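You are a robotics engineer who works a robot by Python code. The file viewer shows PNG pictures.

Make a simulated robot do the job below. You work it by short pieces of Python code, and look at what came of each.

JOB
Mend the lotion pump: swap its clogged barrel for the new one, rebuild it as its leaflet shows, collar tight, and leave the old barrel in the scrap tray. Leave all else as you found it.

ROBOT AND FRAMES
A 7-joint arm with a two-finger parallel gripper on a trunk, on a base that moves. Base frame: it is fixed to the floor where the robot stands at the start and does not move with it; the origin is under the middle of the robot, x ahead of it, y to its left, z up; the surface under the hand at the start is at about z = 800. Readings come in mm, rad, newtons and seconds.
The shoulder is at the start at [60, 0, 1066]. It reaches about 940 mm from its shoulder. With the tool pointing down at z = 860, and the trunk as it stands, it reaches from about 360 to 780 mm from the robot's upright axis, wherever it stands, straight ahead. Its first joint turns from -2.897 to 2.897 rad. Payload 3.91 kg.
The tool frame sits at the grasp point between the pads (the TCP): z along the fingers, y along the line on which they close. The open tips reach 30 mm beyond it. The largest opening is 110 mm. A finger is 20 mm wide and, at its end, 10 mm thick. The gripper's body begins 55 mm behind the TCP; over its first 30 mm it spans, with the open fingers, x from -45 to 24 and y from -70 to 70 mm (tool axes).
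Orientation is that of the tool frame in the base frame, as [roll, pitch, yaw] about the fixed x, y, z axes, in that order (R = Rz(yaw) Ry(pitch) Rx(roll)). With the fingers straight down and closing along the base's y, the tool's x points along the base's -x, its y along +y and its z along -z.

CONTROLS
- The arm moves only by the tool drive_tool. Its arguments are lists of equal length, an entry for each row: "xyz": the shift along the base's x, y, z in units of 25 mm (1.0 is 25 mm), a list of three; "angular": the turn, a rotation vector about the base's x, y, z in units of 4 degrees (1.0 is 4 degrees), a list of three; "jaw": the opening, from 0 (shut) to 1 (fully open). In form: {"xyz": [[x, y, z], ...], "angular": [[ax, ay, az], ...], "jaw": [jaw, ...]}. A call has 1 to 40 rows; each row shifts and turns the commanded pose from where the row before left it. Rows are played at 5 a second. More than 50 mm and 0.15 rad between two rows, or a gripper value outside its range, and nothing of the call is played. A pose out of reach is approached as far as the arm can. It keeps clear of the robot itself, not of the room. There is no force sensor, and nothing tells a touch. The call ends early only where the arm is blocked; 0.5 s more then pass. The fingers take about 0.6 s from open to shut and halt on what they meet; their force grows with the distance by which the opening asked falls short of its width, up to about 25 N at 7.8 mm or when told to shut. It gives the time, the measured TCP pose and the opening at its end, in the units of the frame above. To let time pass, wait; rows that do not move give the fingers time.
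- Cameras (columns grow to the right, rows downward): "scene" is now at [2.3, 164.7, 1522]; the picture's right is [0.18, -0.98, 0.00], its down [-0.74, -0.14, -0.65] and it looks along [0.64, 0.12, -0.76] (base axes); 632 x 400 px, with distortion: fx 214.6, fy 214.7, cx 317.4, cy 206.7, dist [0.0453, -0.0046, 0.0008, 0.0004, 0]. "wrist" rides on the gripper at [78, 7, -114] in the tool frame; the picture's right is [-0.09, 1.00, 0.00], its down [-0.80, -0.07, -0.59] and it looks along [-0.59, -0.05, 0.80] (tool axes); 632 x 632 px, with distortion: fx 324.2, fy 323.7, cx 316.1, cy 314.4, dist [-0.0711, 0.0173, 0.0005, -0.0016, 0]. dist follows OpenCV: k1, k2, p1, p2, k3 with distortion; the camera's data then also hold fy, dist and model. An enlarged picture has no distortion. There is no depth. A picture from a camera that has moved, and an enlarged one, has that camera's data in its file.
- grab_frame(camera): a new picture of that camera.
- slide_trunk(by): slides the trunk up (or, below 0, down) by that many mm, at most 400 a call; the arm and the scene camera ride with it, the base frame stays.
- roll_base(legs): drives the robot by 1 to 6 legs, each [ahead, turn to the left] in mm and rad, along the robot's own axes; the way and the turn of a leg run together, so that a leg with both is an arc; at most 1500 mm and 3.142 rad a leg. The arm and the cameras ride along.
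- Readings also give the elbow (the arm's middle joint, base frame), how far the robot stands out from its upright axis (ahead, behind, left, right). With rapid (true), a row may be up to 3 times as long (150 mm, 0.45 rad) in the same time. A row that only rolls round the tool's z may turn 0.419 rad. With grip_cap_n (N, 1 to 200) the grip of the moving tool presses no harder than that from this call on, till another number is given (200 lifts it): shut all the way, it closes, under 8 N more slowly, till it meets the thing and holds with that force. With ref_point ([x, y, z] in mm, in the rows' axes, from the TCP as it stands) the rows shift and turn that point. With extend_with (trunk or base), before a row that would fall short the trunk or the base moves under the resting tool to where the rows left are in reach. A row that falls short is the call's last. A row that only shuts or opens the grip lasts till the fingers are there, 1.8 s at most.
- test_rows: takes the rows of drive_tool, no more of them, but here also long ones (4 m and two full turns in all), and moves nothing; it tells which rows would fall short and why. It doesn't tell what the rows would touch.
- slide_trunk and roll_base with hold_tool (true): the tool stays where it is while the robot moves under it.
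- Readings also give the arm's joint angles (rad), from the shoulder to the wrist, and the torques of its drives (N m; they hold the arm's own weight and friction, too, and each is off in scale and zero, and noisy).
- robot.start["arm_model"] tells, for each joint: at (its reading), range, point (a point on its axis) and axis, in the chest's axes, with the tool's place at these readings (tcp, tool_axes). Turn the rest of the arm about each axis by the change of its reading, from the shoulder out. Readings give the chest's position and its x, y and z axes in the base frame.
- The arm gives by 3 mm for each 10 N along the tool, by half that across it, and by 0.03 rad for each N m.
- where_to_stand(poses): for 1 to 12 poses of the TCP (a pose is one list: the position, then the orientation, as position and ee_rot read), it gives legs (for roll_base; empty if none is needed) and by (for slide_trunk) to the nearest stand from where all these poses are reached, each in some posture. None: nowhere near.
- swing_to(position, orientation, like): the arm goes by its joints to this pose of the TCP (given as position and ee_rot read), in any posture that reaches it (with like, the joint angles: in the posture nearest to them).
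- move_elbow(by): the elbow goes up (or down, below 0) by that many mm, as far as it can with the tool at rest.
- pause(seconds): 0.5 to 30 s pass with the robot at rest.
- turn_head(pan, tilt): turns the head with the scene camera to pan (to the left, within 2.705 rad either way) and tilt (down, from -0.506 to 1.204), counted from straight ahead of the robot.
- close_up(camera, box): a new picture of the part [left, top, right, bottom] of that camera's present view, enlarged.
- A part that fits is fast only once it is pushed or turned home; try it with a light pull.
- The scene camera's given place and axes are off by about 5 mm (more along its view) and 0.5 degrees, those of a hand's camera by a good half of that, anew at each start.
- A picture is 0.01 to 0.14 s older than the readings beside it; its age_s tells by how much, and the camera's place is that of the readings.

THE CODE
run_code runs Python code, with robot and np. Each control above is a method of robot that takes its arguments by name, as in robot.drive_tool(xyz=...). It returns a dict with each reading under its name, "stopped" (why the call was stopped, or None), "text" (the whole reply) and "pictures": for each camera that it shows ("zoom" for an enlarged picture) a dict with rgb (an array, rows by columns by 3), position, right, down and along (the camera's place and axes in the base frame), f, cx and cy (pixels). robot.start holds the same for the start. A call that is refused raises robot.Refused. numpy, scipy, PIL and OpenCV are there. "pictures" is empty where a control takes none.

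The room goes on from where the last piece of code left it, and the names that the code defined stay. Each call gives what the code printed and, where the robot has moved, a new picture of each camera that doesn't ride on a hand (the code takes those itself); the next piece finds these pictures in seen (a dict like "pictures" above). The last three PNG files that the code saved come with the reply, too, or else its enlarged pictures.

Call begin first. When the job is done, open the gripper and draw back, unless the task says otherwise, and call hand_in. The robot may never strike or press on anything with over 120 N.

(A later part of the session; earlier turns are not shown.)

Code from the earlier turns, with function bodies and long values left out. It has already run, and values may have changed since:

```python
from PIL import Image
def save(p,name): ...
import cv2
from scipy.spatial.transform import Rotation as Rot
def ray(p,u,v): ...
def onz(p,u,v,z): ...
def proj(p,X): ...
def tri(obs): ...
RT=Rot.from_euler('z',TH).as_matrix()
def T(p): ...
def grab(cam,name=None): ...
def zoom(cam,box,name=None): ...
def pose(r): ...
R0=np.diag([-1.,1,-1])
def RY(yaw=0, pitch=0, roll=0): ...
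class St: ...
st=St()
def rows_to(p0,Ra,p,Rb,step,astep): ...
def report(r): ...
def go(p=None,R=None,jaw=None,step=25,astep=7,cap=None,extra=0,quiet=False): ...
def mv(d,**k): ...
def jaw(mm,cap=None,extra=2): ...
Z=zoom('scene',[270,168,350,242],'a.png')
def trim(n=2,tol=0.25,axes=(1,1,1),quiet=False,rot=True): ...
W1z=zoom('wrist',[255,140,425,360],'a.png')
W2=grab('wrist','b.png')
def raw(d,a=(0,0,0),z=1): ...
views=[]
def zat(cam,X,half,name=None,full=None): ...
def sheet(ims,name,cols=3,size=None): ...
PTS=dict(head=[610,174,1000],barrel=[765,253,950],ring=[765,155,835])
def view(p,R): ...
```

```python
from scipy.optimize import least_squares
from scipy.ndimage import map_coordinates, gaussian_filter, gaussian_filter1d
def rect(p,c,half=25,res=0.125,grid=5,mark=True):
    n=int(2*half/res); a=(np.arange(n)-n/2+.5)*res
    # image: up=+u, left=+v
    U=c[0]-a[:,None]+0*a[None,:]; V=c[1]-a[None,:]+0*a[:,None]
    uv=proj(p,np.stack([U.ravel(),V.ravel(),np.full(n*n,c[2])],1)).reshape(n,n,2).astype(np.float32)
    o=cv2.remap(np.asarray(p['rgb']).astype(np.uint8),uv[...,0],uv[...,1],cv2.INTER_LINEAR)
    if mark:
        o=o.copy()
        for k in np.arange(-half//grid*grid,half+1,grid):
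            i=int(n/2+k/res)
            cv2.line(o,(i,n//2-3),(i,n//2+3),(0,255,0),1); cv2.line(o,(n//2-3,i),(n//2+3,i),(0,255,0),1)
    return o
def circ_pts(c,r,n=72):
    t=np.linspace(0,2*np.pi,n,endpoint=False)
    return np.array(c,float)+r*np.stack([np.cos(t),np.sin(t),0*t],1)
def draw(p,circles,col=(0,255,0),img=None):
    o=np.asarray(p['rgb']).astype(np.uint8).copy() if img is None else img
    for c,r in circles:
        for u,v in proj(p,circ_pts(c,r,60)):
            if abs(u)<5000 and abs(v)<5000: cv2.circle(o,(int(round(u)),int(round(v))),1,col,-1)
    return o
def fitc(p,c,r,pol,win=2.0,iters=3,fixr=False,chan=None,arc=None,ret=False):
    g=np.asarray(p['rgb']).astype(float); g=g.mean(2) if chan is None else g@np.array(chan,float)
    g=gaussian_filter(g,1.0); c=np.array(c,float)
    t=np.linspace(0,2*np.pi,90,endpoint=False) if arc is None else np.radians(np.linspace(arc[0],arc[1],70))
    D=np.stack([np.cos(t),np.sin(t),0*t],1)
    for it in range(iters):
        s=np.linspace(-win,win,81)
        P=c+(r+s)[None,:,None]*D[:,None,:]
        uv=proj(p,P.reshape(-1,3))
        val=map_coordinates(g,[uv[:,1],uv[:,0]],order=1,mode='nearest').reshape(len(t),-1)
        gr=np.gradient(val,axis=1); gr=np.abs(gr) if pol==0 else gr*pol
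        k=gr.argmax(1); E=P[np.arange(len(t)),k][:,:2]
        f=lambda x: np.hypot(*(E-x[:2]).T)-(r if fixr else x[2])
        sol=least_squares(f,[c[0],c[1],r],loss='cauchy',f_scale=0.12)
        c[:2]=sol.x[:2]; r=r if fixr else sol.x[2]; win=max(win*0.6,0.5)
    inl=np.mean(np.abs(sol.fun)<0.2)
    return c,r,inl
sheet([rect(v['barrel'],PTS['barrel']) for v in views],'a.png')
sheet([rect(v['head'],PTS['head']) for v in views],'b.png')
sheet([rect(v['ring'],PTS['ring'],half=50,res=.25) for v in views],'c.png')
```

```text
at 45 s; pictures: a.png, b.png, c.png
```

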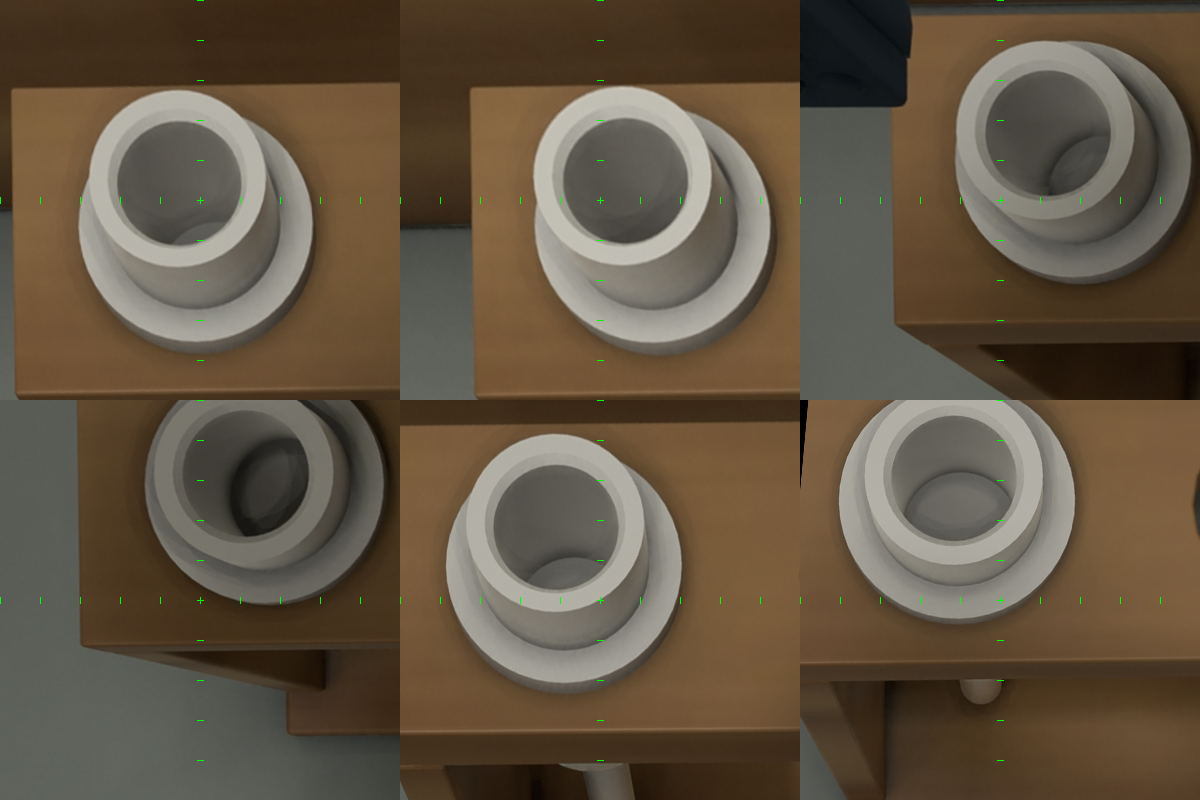

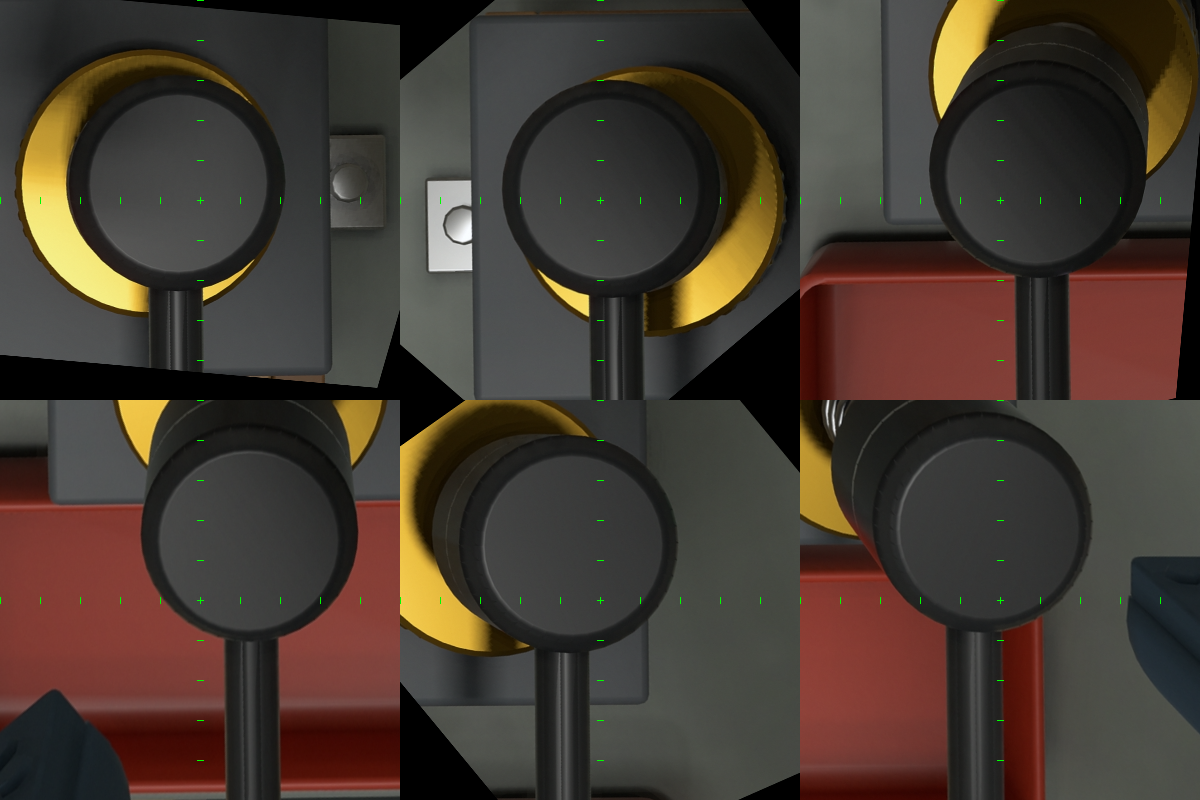

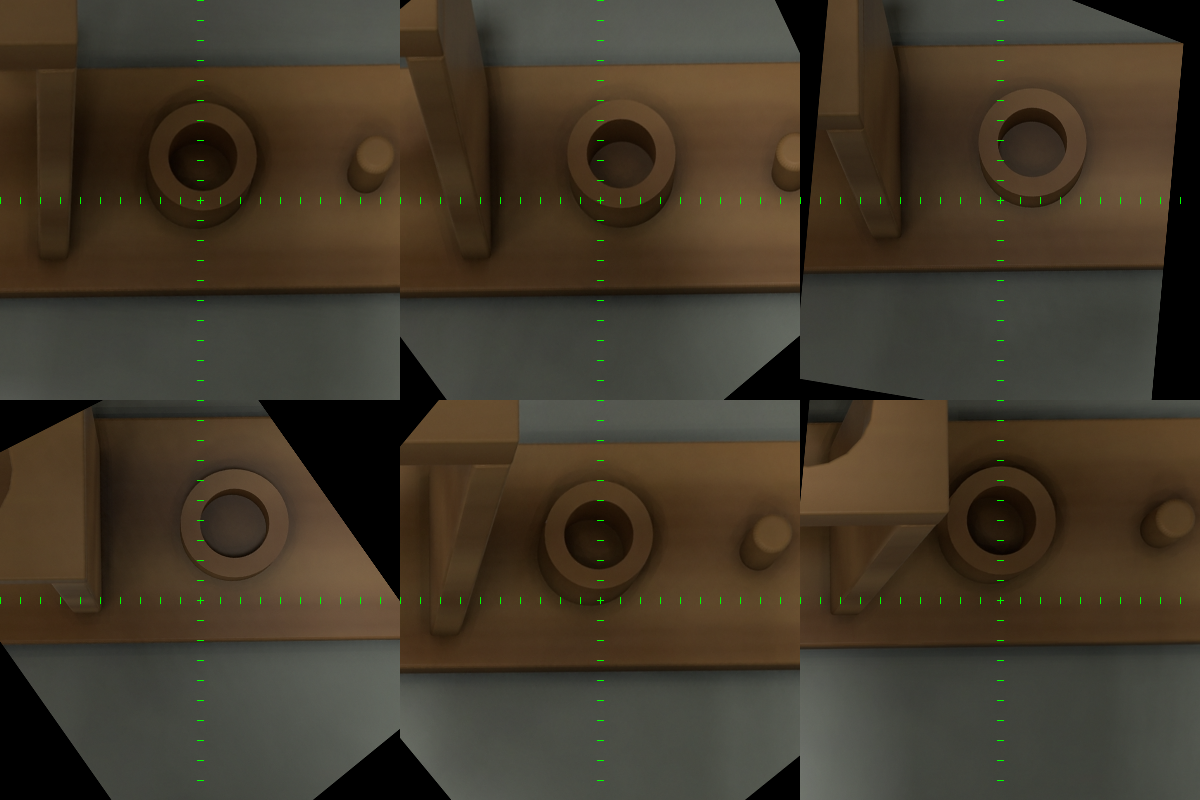

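```python
init=dict(barrel=([(178,178),(222,175),(245,130),(244,79),(154,122),(153,75)],.125,11.1,-1),
 head=([(178,184),(209,187),(238,172),(249,140),(172,144),(188,126)],.125,11.2,-1),
 ring=([(202,156),(221,153),(232,142),(234,123),(198,134),(201,120)],.25,8.6,1))
OBS=[]
for k,(px,res,r0,pol) in init.items():
    for i,(x,y) in enumerate(px):
        c=np.array(PTS[k],float)+[(200-y)*res,(200-x)*res,0]
        c2,r2,inl=fitc(views[i][k],c,r0,pol,win=0.8)
        print(k,i,c2,round(r2,2),round(inl,2))
        uv=proj(views[i][k],c2)[0]
        OBS.append((k,i,views[i][k],uv))
def camR(p): return np.stack([p['right'],p['down'],p['along']],1)
def corr(p,x):
    q=dict(p); Rc=camR(p); Rn=Rc@Rot.from_rotvec(x[3:6]).as_matrix()
    q['position']=np.array(p['position'])+Rc@x[:3]; q['right'],q['down'],q['along']=Rn.T
    return q
def bundle(OBS,PTS):
    keys=sorted({o[0] for o in OBS})
    def f(x):
        out=[]
        for k,i,p,uv in OBS:
            X=x[6+3*keys.index(k):9+3*keys.index(k)]
            o,d=ray(corr(p,x),*uv); out+=list(np.cross(X-o,d)/0.6)
        return np.r_[out,x[:3]/3,x[3:6]/0.006]
    s=least_squares(f,np.r_[np.zeros(6),np.concatenate([PTS[k] for k in keys])])
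    cov=np.linalg.inv(s.jac.T@s.jac); sd=np.sqrt(np.diag(cov))
    print('t',s.x[:3],sd[:3],'rot deg',np.degrees(s.x[3:6]),np.degrees(sd[3:6]))
    for j,k in enumerate(keys): print(k,s.x[6+3*j:9+3*j],sd[6+3*j:9+3*j])
    print('res',np.linalg.norm(s.fun[:-6].reshape(-1,3),axis=1)*0.6)
    return s.x[:6],{k:s.x[6+3*j:9+3*j] for j,k in enumerate(keys)}
HE,P3=bundle(OBS,PTS)
```

```text
barrel 0 [767.68 255.81 950.  ] 11.03 0.97
barrel 1 [768.04 250.15 950.  ] 11.14 0.97
barrel 2 [773.74 247.34 950.  ] 11.14 0.9
barrel 3 [780.95 247.52 950.  ] 11.21 0.92
barrel 4 [774.64 258.62 950.  ] 11.11 0.98
barrel 5 [780.53 258.8  950.  ] 11.13 0.88
head 0 [ 612.07  176.71 1000.  ] 11.07 1.0
head 1 [ 611.39  172.86 1000.  ] 11.18 1.0
head 2 [ 613.22  169.48 1000.  ] 11.17 0.89
head 3 [ 617.41  167.92 1000.  ] 11.22 1.0
head 4 [ 616.82  177.46 1000.  ] 11.21 1.0
head 5 [ 618.9   175.56 1000.  ] 11.36 0.99
ring 0 [775.84 154.29 835.  ] 8.6 1.0
ring 1 [776.54 149.65 835.  ] 8.66 0.99
ring 2 [779.39 146.87 835.  ] 8.66 1.0
ring 3 [784.18 146.32 835.  ] 8.65 1.0
ring 4 [781.28 155.29 835.  ] 8.64 1.0
ring 5 [784.88 154.61 835.  ] 8.66 1.0
t [-3.44  2.17  1.56] [0.66 1.93 2.5 ] rot deg [-0.11 -0.    0.34] [0.2  0.18 0.22]
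barrel [783.9  256.26 933.11] [0.96 0.7  3.69]
head [615.54 172.86 997.75] [0.56 0.43 3.41]
ring [784.21 149.32 826.74] [1.16 0.78 5.  ]
res [1.44 0.4  0.01 0.26 1.13 0.22 0.95 0.21 0.07 0.76 0.65 0.9  1.46 0.22
 0.1  0.66 0.92 0.58]
at 45 s; pictures: none, as the robot has not moved
```

```python
PTS={k:list(v) for k,v in P3.items()}
go([690,170,1100],RY(0),quiet=True)
view([770,215,1020],RY(0))
go([690,170,1100],RY(0),quiet=True)
view([600,200,1200],RY(0,0))
view([700,190,1100],RY(0,-22))
view([690,90,1060],RY(70,22))
view([620,80,1010],RY(90,45))
v=views[-1]
v['side']=zat('wrist',[615,173,960],100,'c.png')
sheet([v['full'] for v in views[6:]],'a.png',size=450)
sheet([rect(corr(v[k],HE),PTS[k]) for k in ['barrel','head','ring'] for v in views[6:]],'b.png',cols=5,size=280)
```

```text
t=49 pos [ 772.04  216.43 1019.8 ] err [ 2.04  1.43 -0.2 ] rot [ 0.32  0.34 -0.08] rerr [ 0.32  0.34 -0.08] grip 110.1 stop None
t=52 pos [ 600.31  202.27 1198.7 ] err [ 0.31  2.27 -1.3 ] rot [ 0.32  0.46 -0.02] rerr [ 0.32  0.46 -0.02] grip 110.1 stop None
t=54 pos [ 701.11  190.69 1099.5 ] err [ 1.11  0.69 -0.5 ] rot [ 0.09 22.46  0.09] rerr [0.08 0.46 0.06] grip 110.1 stop None
t=57 pos [ 690.39   90.52 1059.1 ] err [ 0.39  0.52 -0.9 ] rot [ -0.21 -21.54  70.45] rerr [-0.49 -0.03  0.37] grip 110.1 stop None
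t=59 pos [ 620.62   80.91 1008.  ] err [ 0.62  0.91 -2.  ] rot [  0.09 -44.46  90.33] rerr [-0.54  0.06  0.4 ] grip 110.1 stop None
at 59 s; pictures: scene, c.png, a.png, b.png
```

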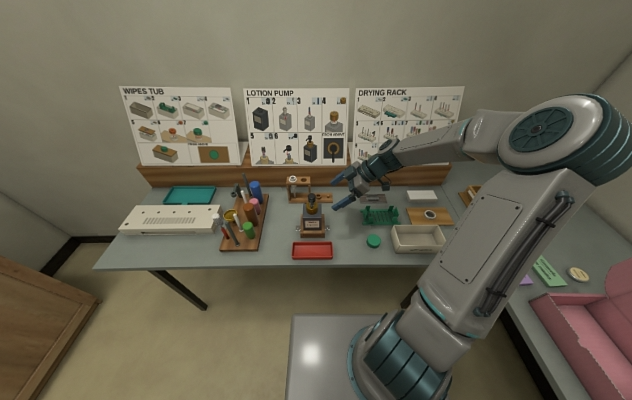

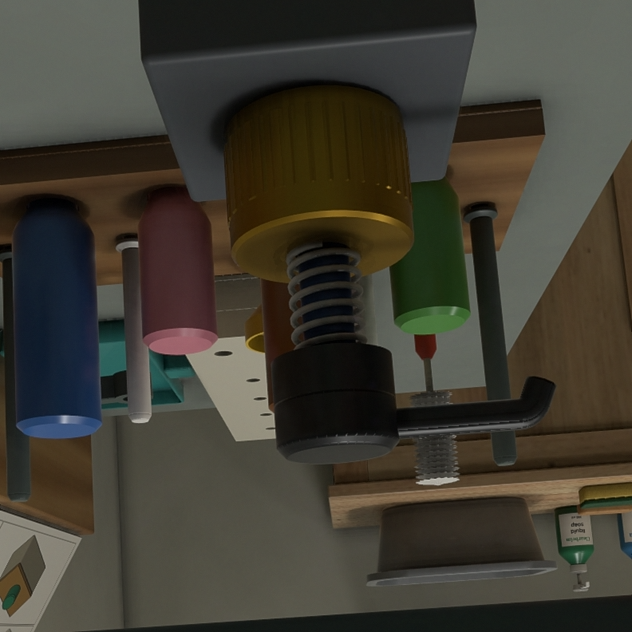

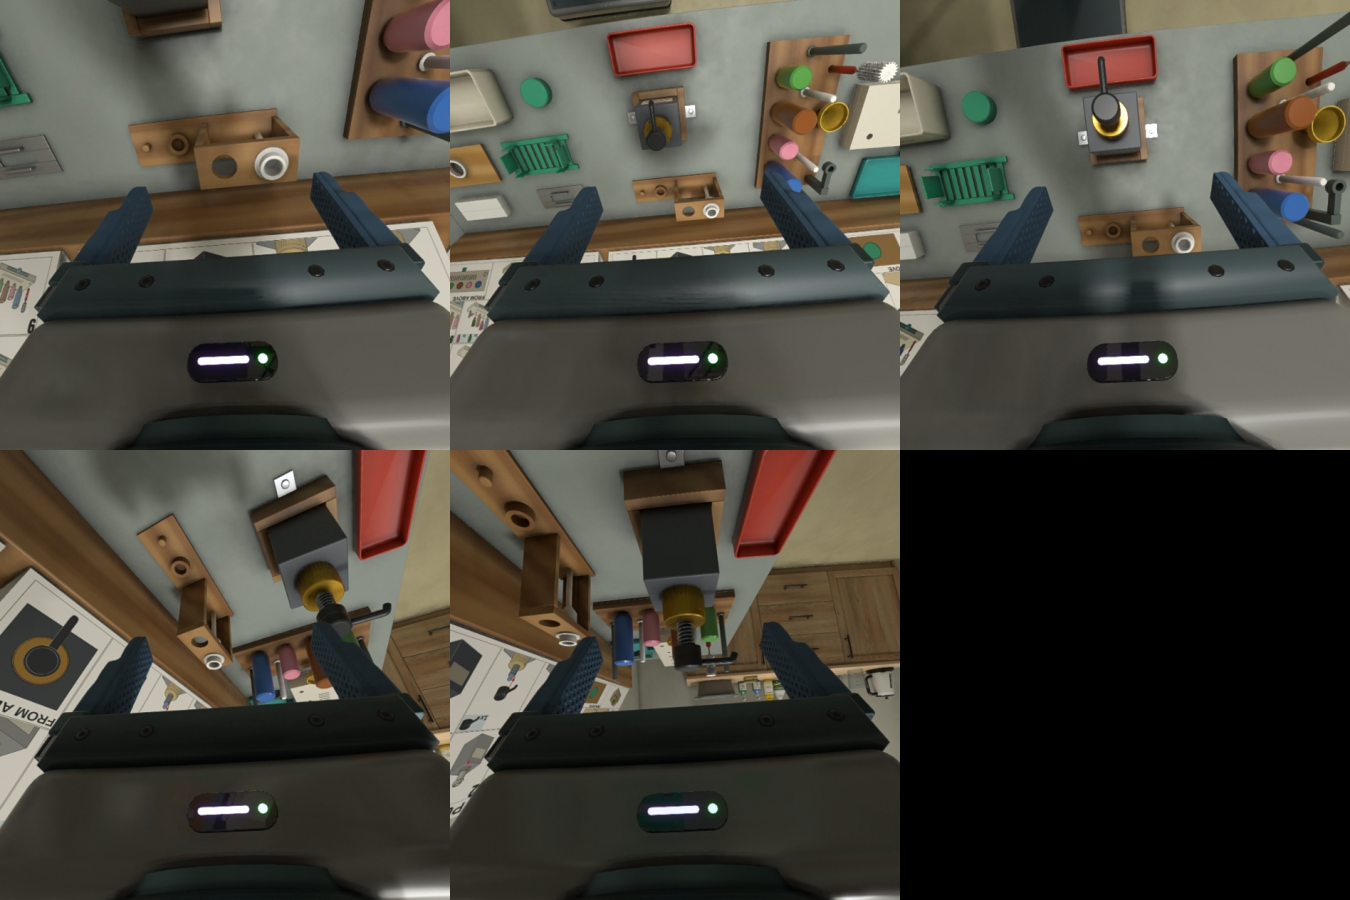

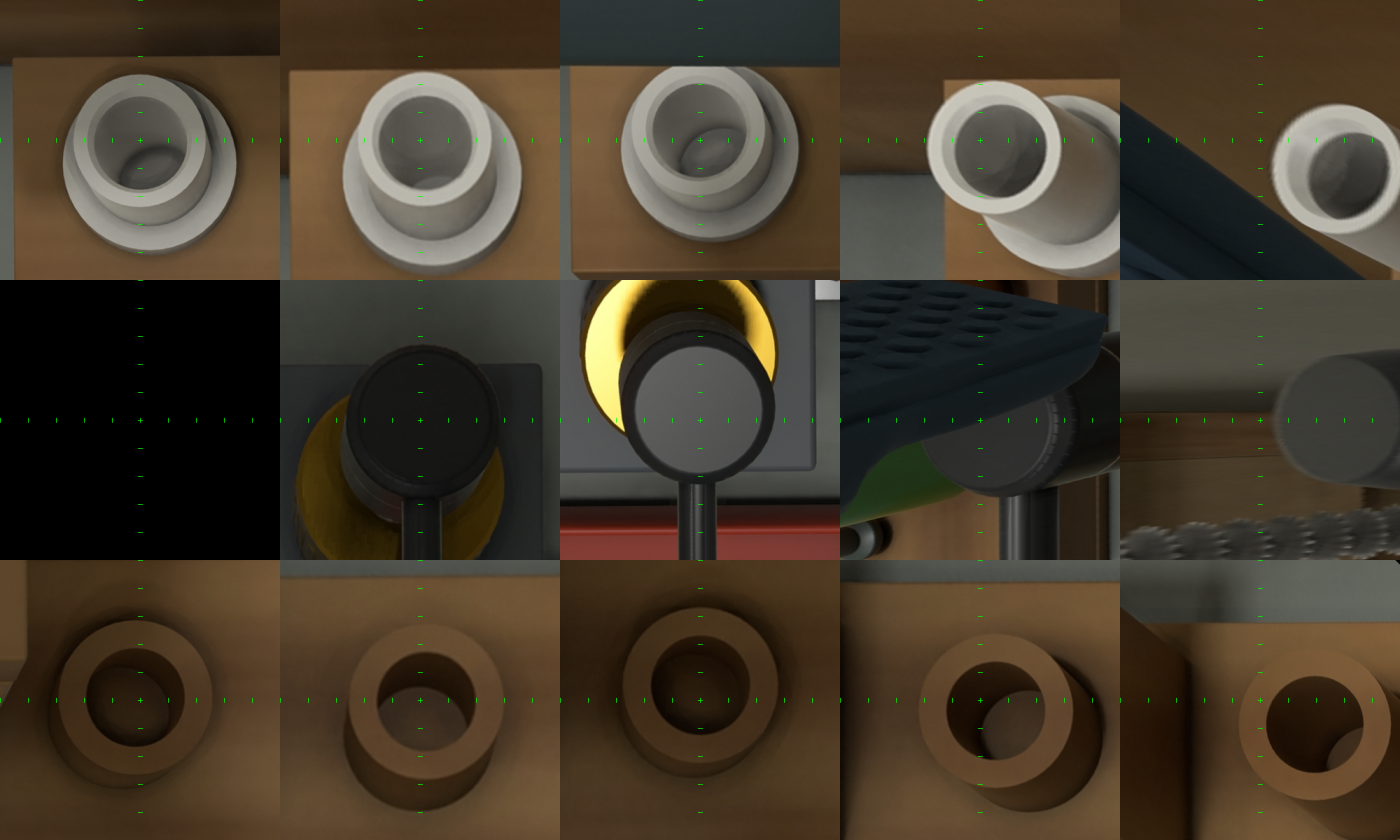

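```python
res=50/280
init2=dict(barrel=({6:(140,140),7:(145,138),8:(139,128),9:(153,147),10:(218,168)},11.8,-1),
 head=({7:(143,137),8:(138,129),10:(223,138)},11.3,-1),
 ring=({6:(136,137),7:(146,141),8:(140,125),9:(156,150),10:(195,164)},8.7,1))
OBS2=list(OBS)
for k,(px,r0,pol) in init2.items():
    for i,(x,y) in px.items():
        c=np.array(PTS[k],float)+[(140-y)*res,(140-x)*res,0]
        pc=corr(views[i][k],HE)
        c2,r2,inl=fitc(pc,c,r0,pol,win=0.8)
        print(k,i,c,c2,round(r2,2),round(inl,2))
        if inl<0.6: c2=c
        OBS2.append((k,i,views[i][k],proj(pc,c2)[0]))
HE2,P3=bundle(OBS2,PTS)
```

```text
barrel 6 [783.9  256.26 933.11] [783.78 256.35 933.11] 11.83 0.94
barrel 7 [784.26 255.37 933.11] [784.08 255.41 933.11] 11.93 0.96
barrel 8 [786.05 256.44 933.11] [785.96 256.56 933.11] 11.92 0.81
barrel 9 [782.65 253.94 933.11] [782.57 253.71 933.11] 11.88 1.0
barrel 10 [778.9  242.34 933.11] [778.69 242.29 933.11] 11.6 0.79
head 7 [616.08 172.33 997.75] [615.88 172.05 997.75] 11.51 0.98
head 8 [617.51 173.22 997.75] [617.36 173.1  997.75] 11.29 1.0
head 10 [615.9  158.04 997.75] [615.94 159.3  997.75] 11.53 0.57
ring 6 [784.75 150.04 826.74] [784.66 150.13 826.74] 8.8 1.0
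ring 7 [784.03 148.25 826.74] [783.89 148.2  826.74] 8.84 0.99
ring 8 [786.89 149.32 826.74] [786.84 149.22 826.74] 8.84 1.0
ring 9 [782.42 146.46 826.74] [782.25 146.47 826.74] 8.8 0.99
ring 10 [779.92 139.5  826.74] [779.84 139.52 826.74] 8.68 1.0
t [-4.06 -0.36  5.88] [0.47 0.71 0.84] rot deg [0.04 0.2  0.11] [0.08 0.09 0.11]
barrel [784.04 257.03 926.5 ] [0.45 0.35 0.68]
head [615.57 172.42 992.24] [0.26 0.26 0.78]
ring [785.36 149.44 817.89] [0.41 0.35 0.75]
res [1.35 0.59 0.27 0.46 1.18 0.26 0.87 0.46 0.2  0.97 0.47 1.12 1.35 0.67
 0.28 0.62 0.94 0.7  0.47 0.52 0.57 0.7  0.43 0.41 0.51 0.15 0.35 0.67
 0.41 1.08 0.61]
at 59 s; pictures: none, as the robot has not moved
```

```python
HE=HE2; PTS={k:list(v) for k,v in P3.items()}
def wz(X,half=53,name=None):
    f=corr(grab('wrist'),HE)
    p=corr(zat('wrist',X,half,full=f),HE); p['pose']=pose(st.r)
    if name: save(p,name)
    return p
def toolpt(x,ps=None):
    p,R=ps or pose(st.r); return p+np.array(x,float)@R.T
def mark(p,X,col=(0,255,0),img=None):
    o=np.asarray(p['rgb']).astype(np.uint8).copy() if img is None else img
    for u,v in proj(p,X): cv2.circle(o,(int(round(u)),int(round(v))),2,col,-1)
    return o
def side(p,c,half=(40,60),res=0.15,grid=10):
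    # rectify on the vertical plane through c facing the camera
    c=np.array(c,float); d=c-np.array(p['position']); d[2]=0; d/=np.linalg.norm(d); rt=np.array([d[1],-d[0],0])
    nx=int(2*half[0]/res); ny=int(2*half[1]/res)
    a=(np.arange(nx)-nx/2+.5)*res; b=(np.arange(ny)-ny/2+.5)*res
    P=c+a[None,:,None]*rt-b[:,None,None]*np.array([0,0,1.])
    uv=proj(p,P.reshape(-1,3)).reshape(ny,nx,2).astype(np.float32)
    o=cv2.remap(np.asarray(p['rgb']).astype(np.uint8),uv[...,0],uv[...,1],cv2.INTER_LINEAR).copy()
    for z in np.arange(np.ceil((c[2]-half[1])/grid)*grid,c[2]+half[1],grid):
        y=int(ny/2-(z-c[2])/res); cv2.line(o,(0,y),(12,y),(0,255,0),1); cv2.line(o,(nx//2-3,y),(nx//2+3,y),(0,255,0),1); cv2.putText(o,'%d'%z,(14,y+4),0,0.4,(0,255,0),1)
    for x in np.arange(-(half[0]//5)*5,half[0],5):
        i=int(nx/2+x/res); cv2.line(o,(i,ny-8),(i,ny),(0,255,0),1)
    return o
sv=corr(views[-1]['side'],HE)
Image.fromarray(side(sv,[615.5,172.4,950],half=(65,60),res=.13)).save('a.png')
ims=[]
for w in [110,30,0]:
    jaw(w)
    g=st.r['grip_width']/2
    pts=[[x,s*g,z] for x in (-10,0,10) for s in (-1,1) for z in (30,0)]
    p=wz(toolpt([0,0,15]),160 if w>100 else 70)
    ims.append(mark(p,toolpt(pts)))
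sheet(ims,'b.png')
jaw(110)
```

```text
t=59 pos [ 620.66   81.11 1008.  ] err [ 0.66  1.11 -2.  ] rot [  0.03 -44.46  90.16] rerr [-0.54  0.02  0.18] grip 110.1 stop None
t=61 pos [ 620.76   81.09 1007.7 ] err [ 0.76  1.09 -2.3 ] rot [  0.15 -44.63  90.33] rerr [-0.37  0.1   0.44] grip 29.8 stop None
t=62 pos [ 621.09   79.37 1008.4 ] err [ 1.09 -0.63 -1.6 ] rot [  0.15 -44.63  90.33] rerr [-0.37  0.1   0.44] grip 0.0 stop None
t=63 pos [ 620.71   79.05 1009.5 ] err [ 0.71 -0.95 -0.5 ] rot [  0.09 -44.69  90.16] rerr [-0.31  0.06  0.22] grip 109.9 stop None
at 63 s; pictures: scene, a.png, b.png
```

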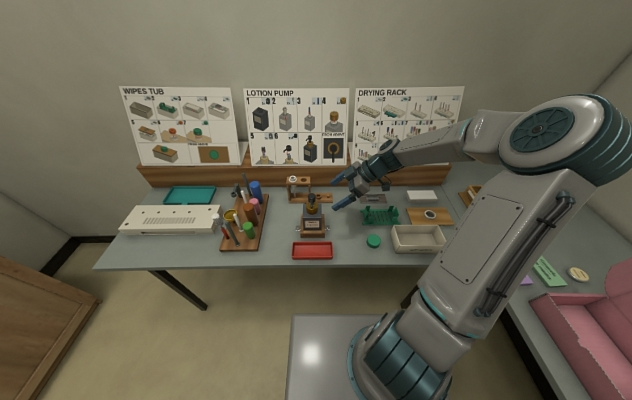

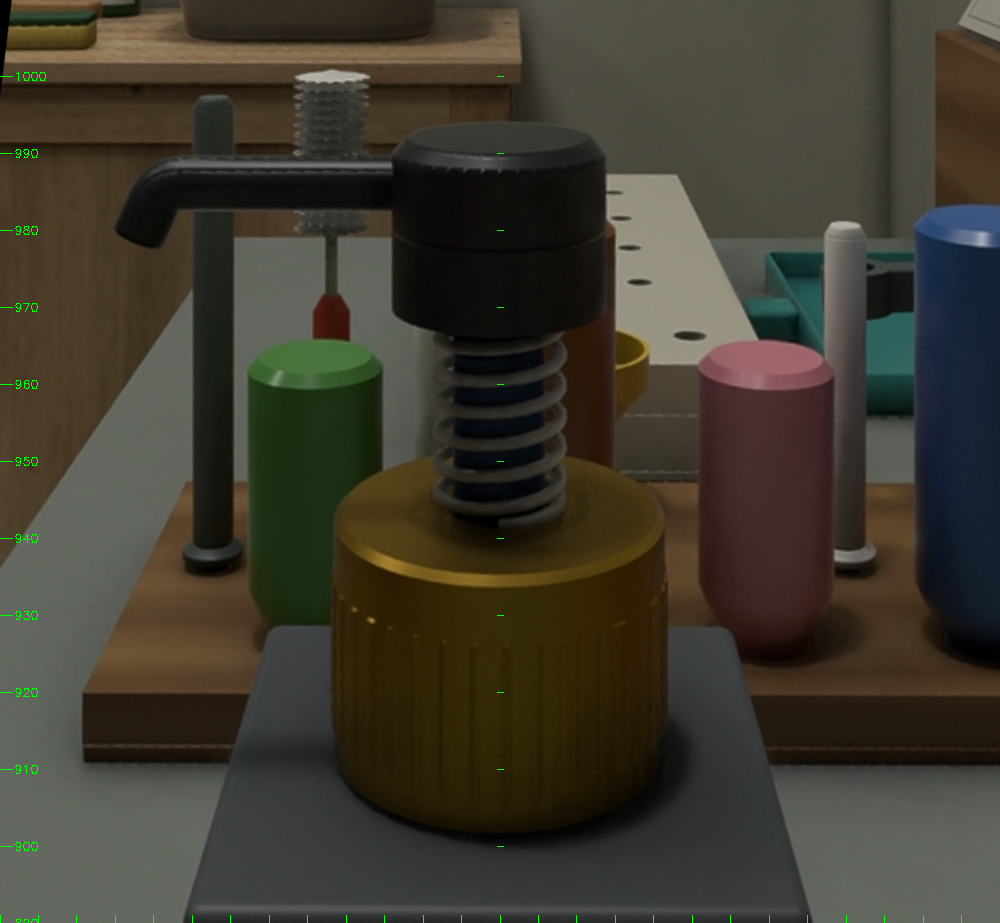

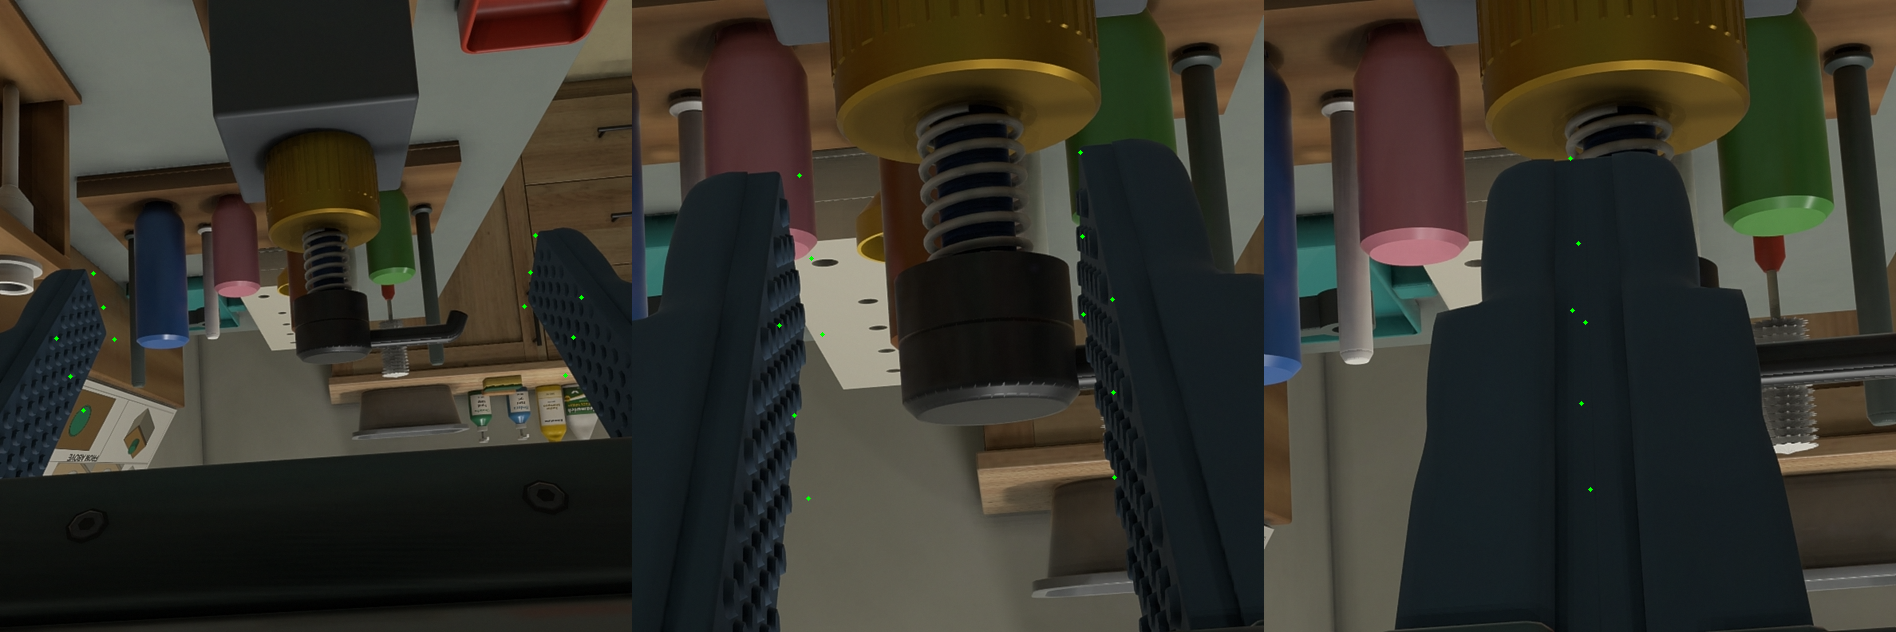

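```python
ts=[];Rs=[]
for v in views:
    p,R=v['pose']; f=v['full']; ts.append(R.T@(f['position']-p)); Rs.append(R.T@camR(f))
print(np.array(ts))
TC=np.median(ts,0); RC=Rot.from_matrix(Rs).mean().as_matrix(); print(TC,RC)
def cam2tool(f):
    R=camR(f)@RC.T; return np.array(f['position'])-R@TC,R
def wz(X,half=53,name=None):
    f=corr(grab('wrist'),HE)
    z=zat('wrist',X,half,full=f); p=corr(z,HE); p['pose']=cam2tool(z)
    if name: save(p,name)
    return p
def wf(name=None):
    z=grab('wrist',name); p=corr(z,HE); p['pose']=cam2tool(z); return p
go([600,80,1080],RY(60,20),quiet=True)
go([560,150,1090],RY(0,0),extra=2)
ims=[]
for w in [60,30,0]:
    jaw(w,extra=4)
    g=st.r['grip_width']/2
    pts=[[x,s*g,z] for x in (-10,0,10) for s in (-1,1) for z in (30,0)]
    p=wz(toolpt([0,0,15]),100 if w>50 else 70); print(p['pose'][0])
    ims.append(mark(p,toolpt(pts,p['pose'])))
sheet(ims,'b.png')
```

```text
[[  78.42    5.9  -111.85]
 [  78.41    7.49 -114.2 ]
 [  78.36    6.68 -113.48]
 [  80.12    7.8  -111.01]
 [  78.43    6.01 -113.54]
 [  77.67    7.34 -114.12]
 [  77.73    6.07 -112.6 ]
 [  77.33    6.22 -113.85]
 [  78.62    6.76 -112.49]
 [  78.96    7.22 -113.66]
 [  80.55    6.93 -114.77]]
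[  78.42    6.76 -113.54] [[-0.09 -0.8  -0.59]
 [ 1.   -0.07 -0.05]
 [-0.   -0.59  0.8 ]]
t=67 pos [ 560.19  152.53 1088.9 ] err [ 0.19  2.53 -1.1 ] rot [ 0.44  0.34 -0.02] rerr [ 0.44  0.34 -0.02] grip 109.9 stop None
t=69 pos [ 560.07  152.45 1088.8 ] err [ 0.07  2.45 -1.2 ] rot [0.44 0.34 0.09] rerr [0.43 0.34 0.09] grip 59.4 stop None
[ 560.19  151.12 1089.77]
t=70 pos [ 560.19  152.53 1088.7 ] err [ 0.19  2.53 -1.3 ] rot [0.44 0.23 0.09] rerr [0.43 0.23 0.09] grip 29.9 stop None
[ 560.34  151.29 1089.67]
t=72 pos [ 561.03  152.64 1090.2 ] err [1.03 2.64 0.2 ] rot [0.44 0.34 0.09] rerr [0.43 0.34 0.09] grip 0.0 stop None
[ 559.77  151.24 1089.43]
at 72 s; pictures: scene, b.png
```

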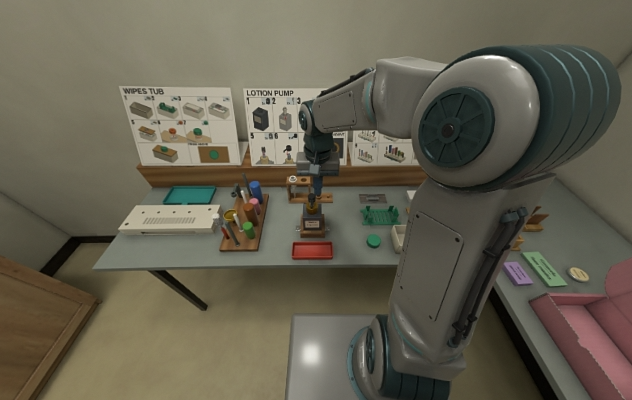

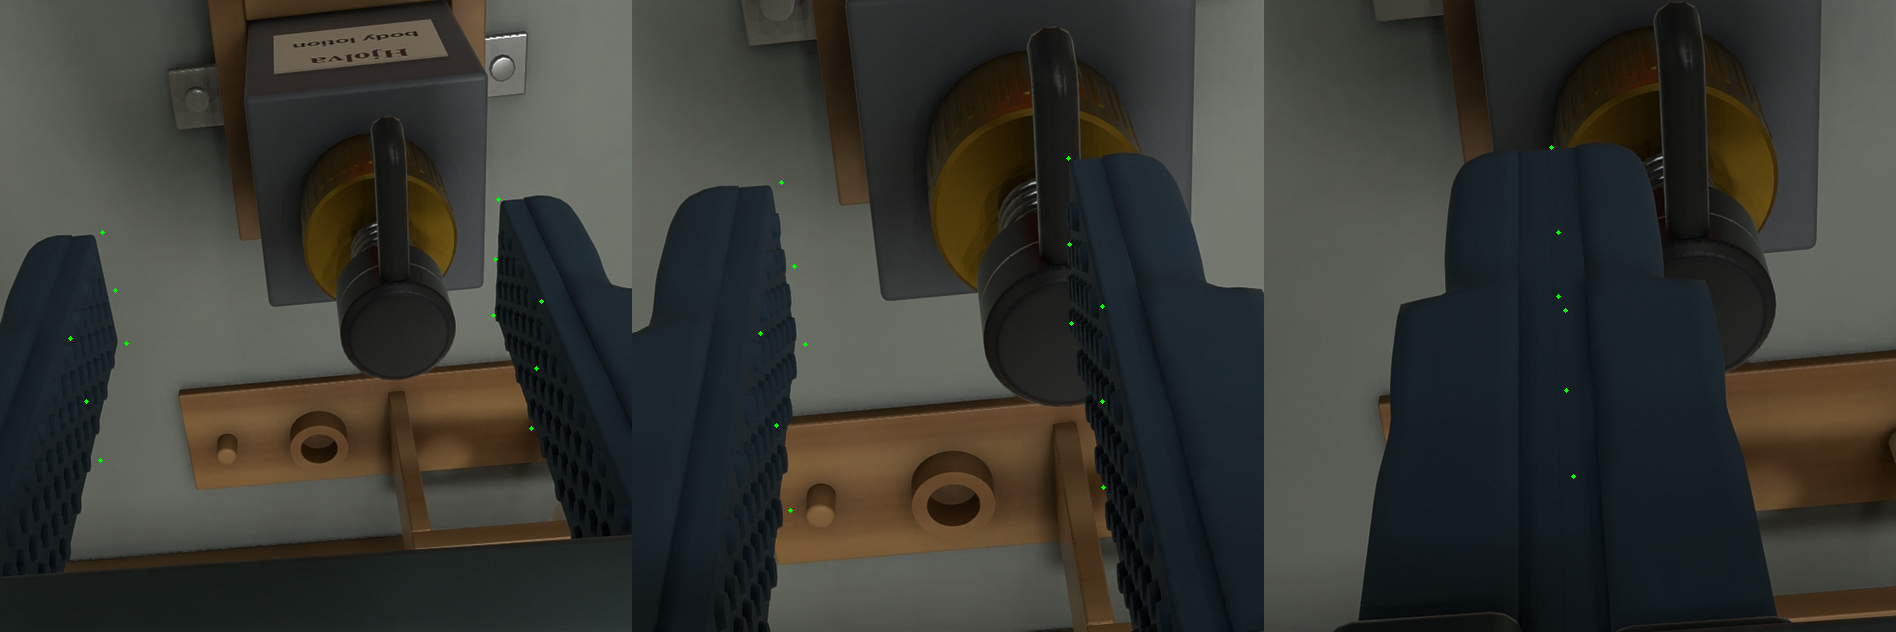

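```python
v6=corr(views[6]['full'],HE); v7=corr(views[7]['full'],HE); v0=corr(views[0]['full'],HE)
Image.fromarray(rect(v7,[650,170,800],half=250,res=.5,grid=50)).save('a.png')
jaw(50)
go([615.5,172.4,1035],RY(0),extra=2)
p=wz(PTS['head'],70)
c,r_,inl=fitc(p,PTS['head'],11.3,-1,win=1.5); print(c,r_,inl,p['pose'][0], 'rel',c-p['pose'][0])
Image.fromarray(draw(p,[(c,r_)])).save('b.png')
Image.fromarray(side(corr(views[-1]['full'],HE),[785,200,900],half=(150,130),res=.35,grid=20)).save('c.png')
```

```text
t=73 pos [ 560.53  151.32 1090.1 ] err [0.53 1.32 0.1 ] rot [0.44 0.34 0.09] rerr [0.43 0.34 0.09] grip 50.0 stop None
t=74 pos [ 616.62  173.93 1032.4 ] err [ 1.12  1.53 -2.6 ] rot [0.44 0.34 0.09] rerr [0.43 0.34 0.09] grip 50.0 stop None
[615.66 171.72 992.24] 11.604982863031138 0.8444444444444444 [ 616.77  172.59 1033.01] rel [ -1.11  -0.88 -40.78]
at 74 s; pictures: scene, a.png, b.png, c.png
```

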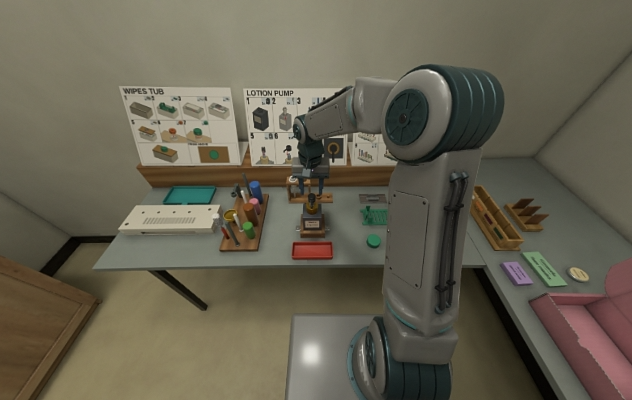

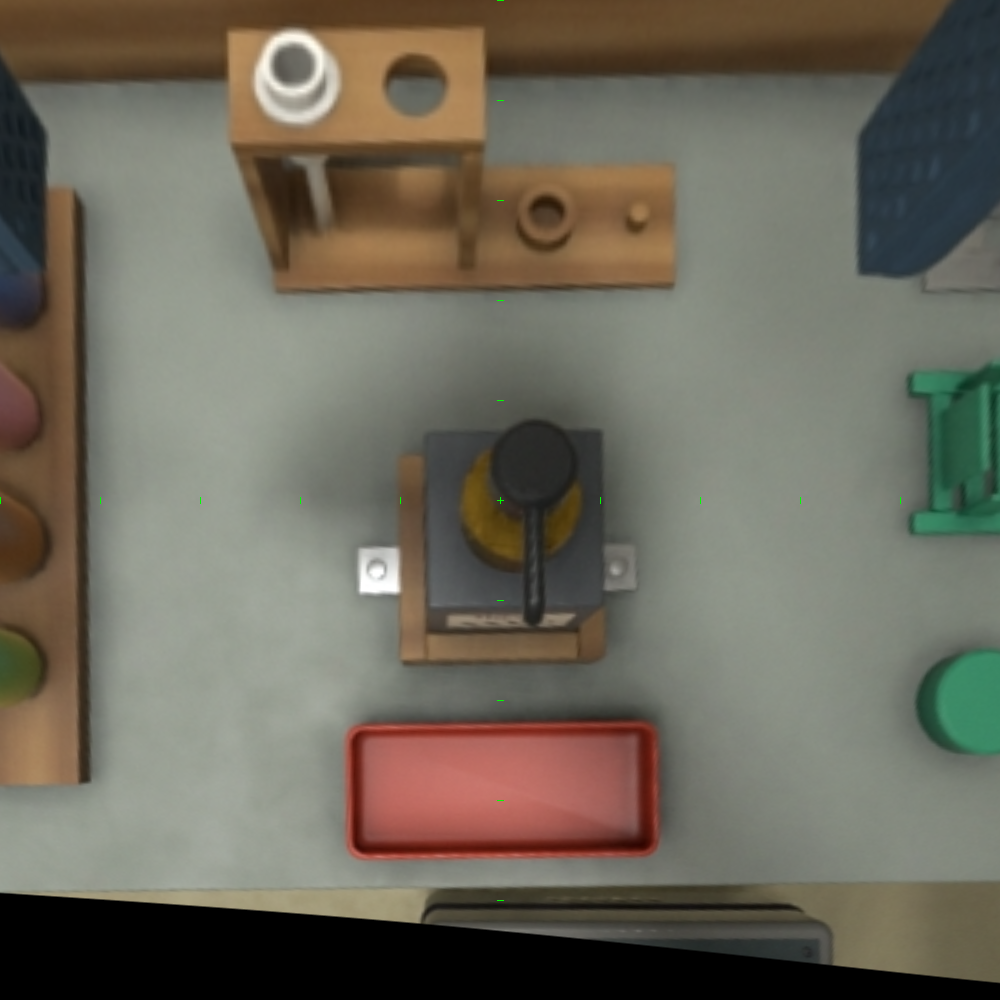

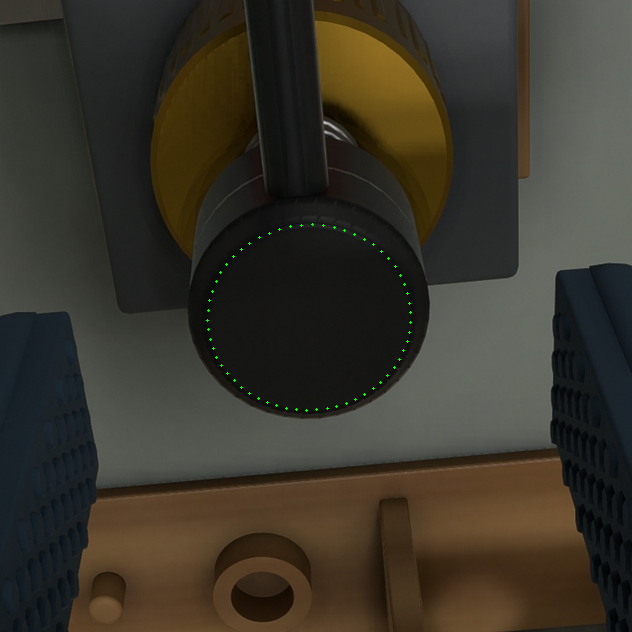

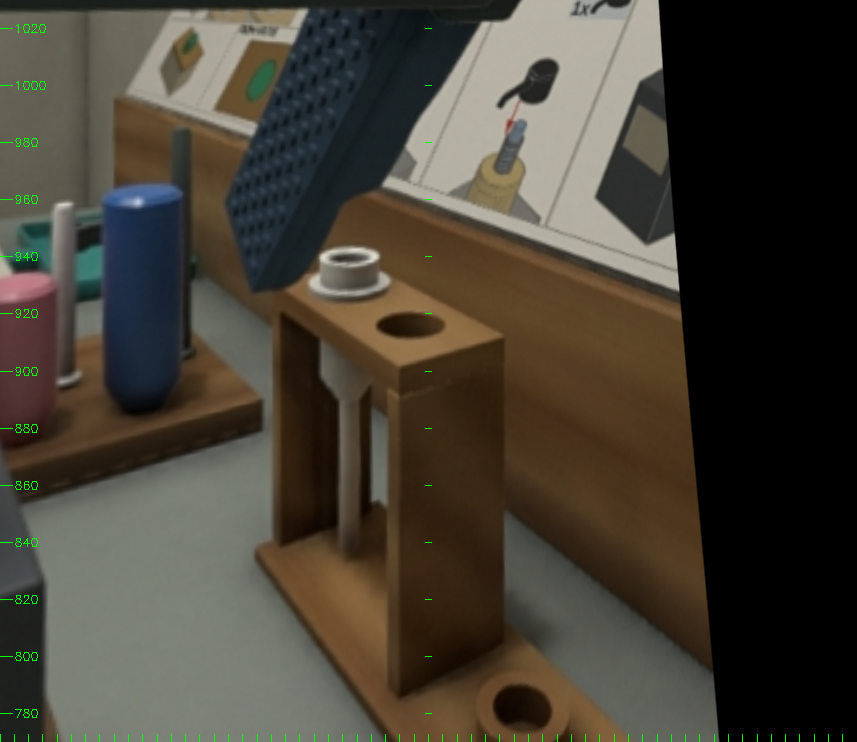

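```python
def tq(): return np.array(st.r['joint torques'])
def sz(X,half=26,name=None): return zat('scene',X,half,name)
# take standing offsets out of the command
raw([-1,-1,1],a=(-0.4,-0.3,0))
go([615.5,172.2,1001.5],step=10,extra=2)
p=wz(PTS['head'],70)
c,r_,inl=fitc(p,PTS['head'],11.5,-1,win=1.5); print(c,r_,inl,p['pose'][0], 'rel',c-p['pose'][0])
Image.fromarray(draw(p,[(c,r_)])).save('b.png')
sz([615,172,930],name='a.png')
```

```text
t=76 pos [ 615.34  174.62 1000.8 ] err [-0.16  2.42 -0.7 ] rot [-0.09 -0.17  0.03] rerr [-0.09 -0.17  0.03] grip 50.0 stop None
[615.91 172.92 992.24] 11.503076999780015 0.8888888888888888 [ 614.87  173.4  1001.68] rel [ 1.04 -0.48 -9.45]
at 76 s; pictures: scene, b.png, a.png
```

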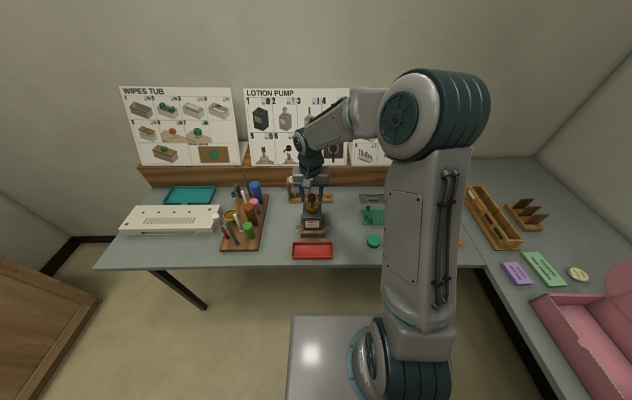

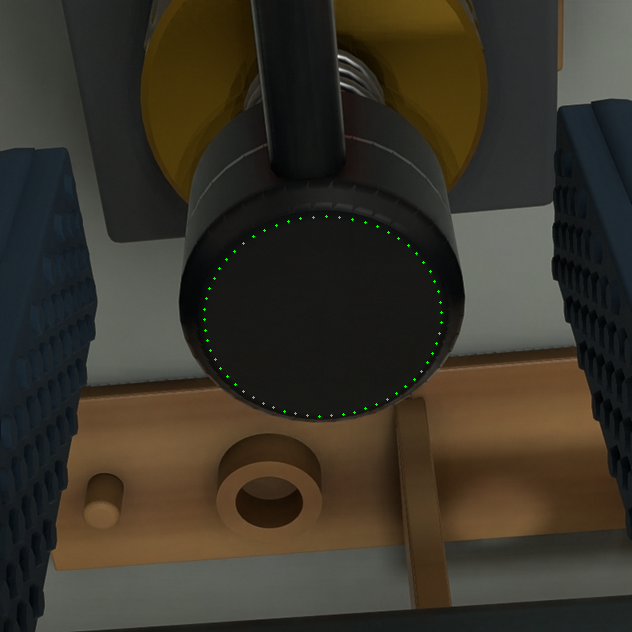

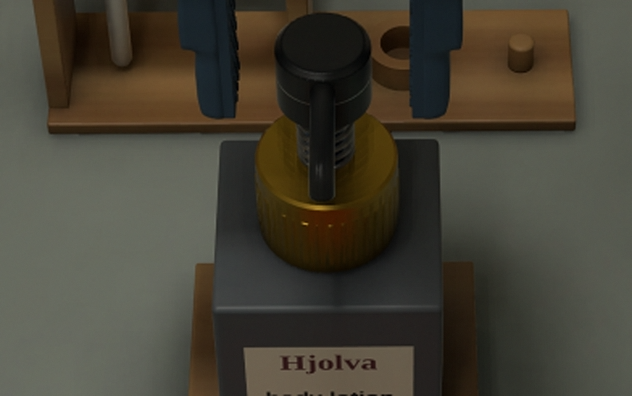

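```python
mv([0.8,-0.4,0])
jaw(0,cap=200,extra=3); print(tq())
s0=sz([615,172,915],30); ims=[s0]
for i in range(3):
    mv([0,0,3],extra=1); print(tq())
    ims.append(sz([615,172,915],30))
sheet(ims,'a.png',cols=2)
p=wz([615.5,172.4,970],90,'b.png')
```

```text
t=77 pos [ 616.16  172.8  1001.5 ] err [-0.14  1.    0.  ] rot [-0.09 -0.17  0.03] rerr [-0.09 -0.17  0.03] grip 50.0 stop None
t=78 pos [ 616.3   172.97 1001.3 ] err [ 0.    1.17 -0.2 ] rot [-0.21 -0.17  0.03] rerr [-0.21 -0.17  0.03] grip 27.3 stop None
[  0.29 -15.15   2.24  -5.59   0.04   0.     0.08]
t=78 pos [ 615.73  172.69 1003.5 ] err [-0.57  0.89 -1.  ] rot [-0.21 -0.17  0.03] rerr [-0.21 -0.17  0.03] grip 27.3 stop None
[  0.39 -15.7    2.26  -6.28   0.05   0.14   0.07]
t=79 pos [ 615.95  172.33 1004.6 ] err [-0.35  0.53 -2.9 ] rot [-0.21 -0.11  0.03] rerr [-0.21 -0.11  0.03] grip 27.3 stop None
[  0.49 -17.55   2.13  -7.3   -0.08   0.11   0.09]
t=80 pos [ 616.28  172.88 1009.3 ] err [-0.02  1.08 -1.2 ] rot [-0.21 -0.29  0.03] rerr [-0.21 -0.29  0.03] grip 27.3 stop None
[  0.08 -16.69   2.48  -6.44   0.19   0.26   0.06]
at 80 s; pictures: scene, a.png, b.png
```

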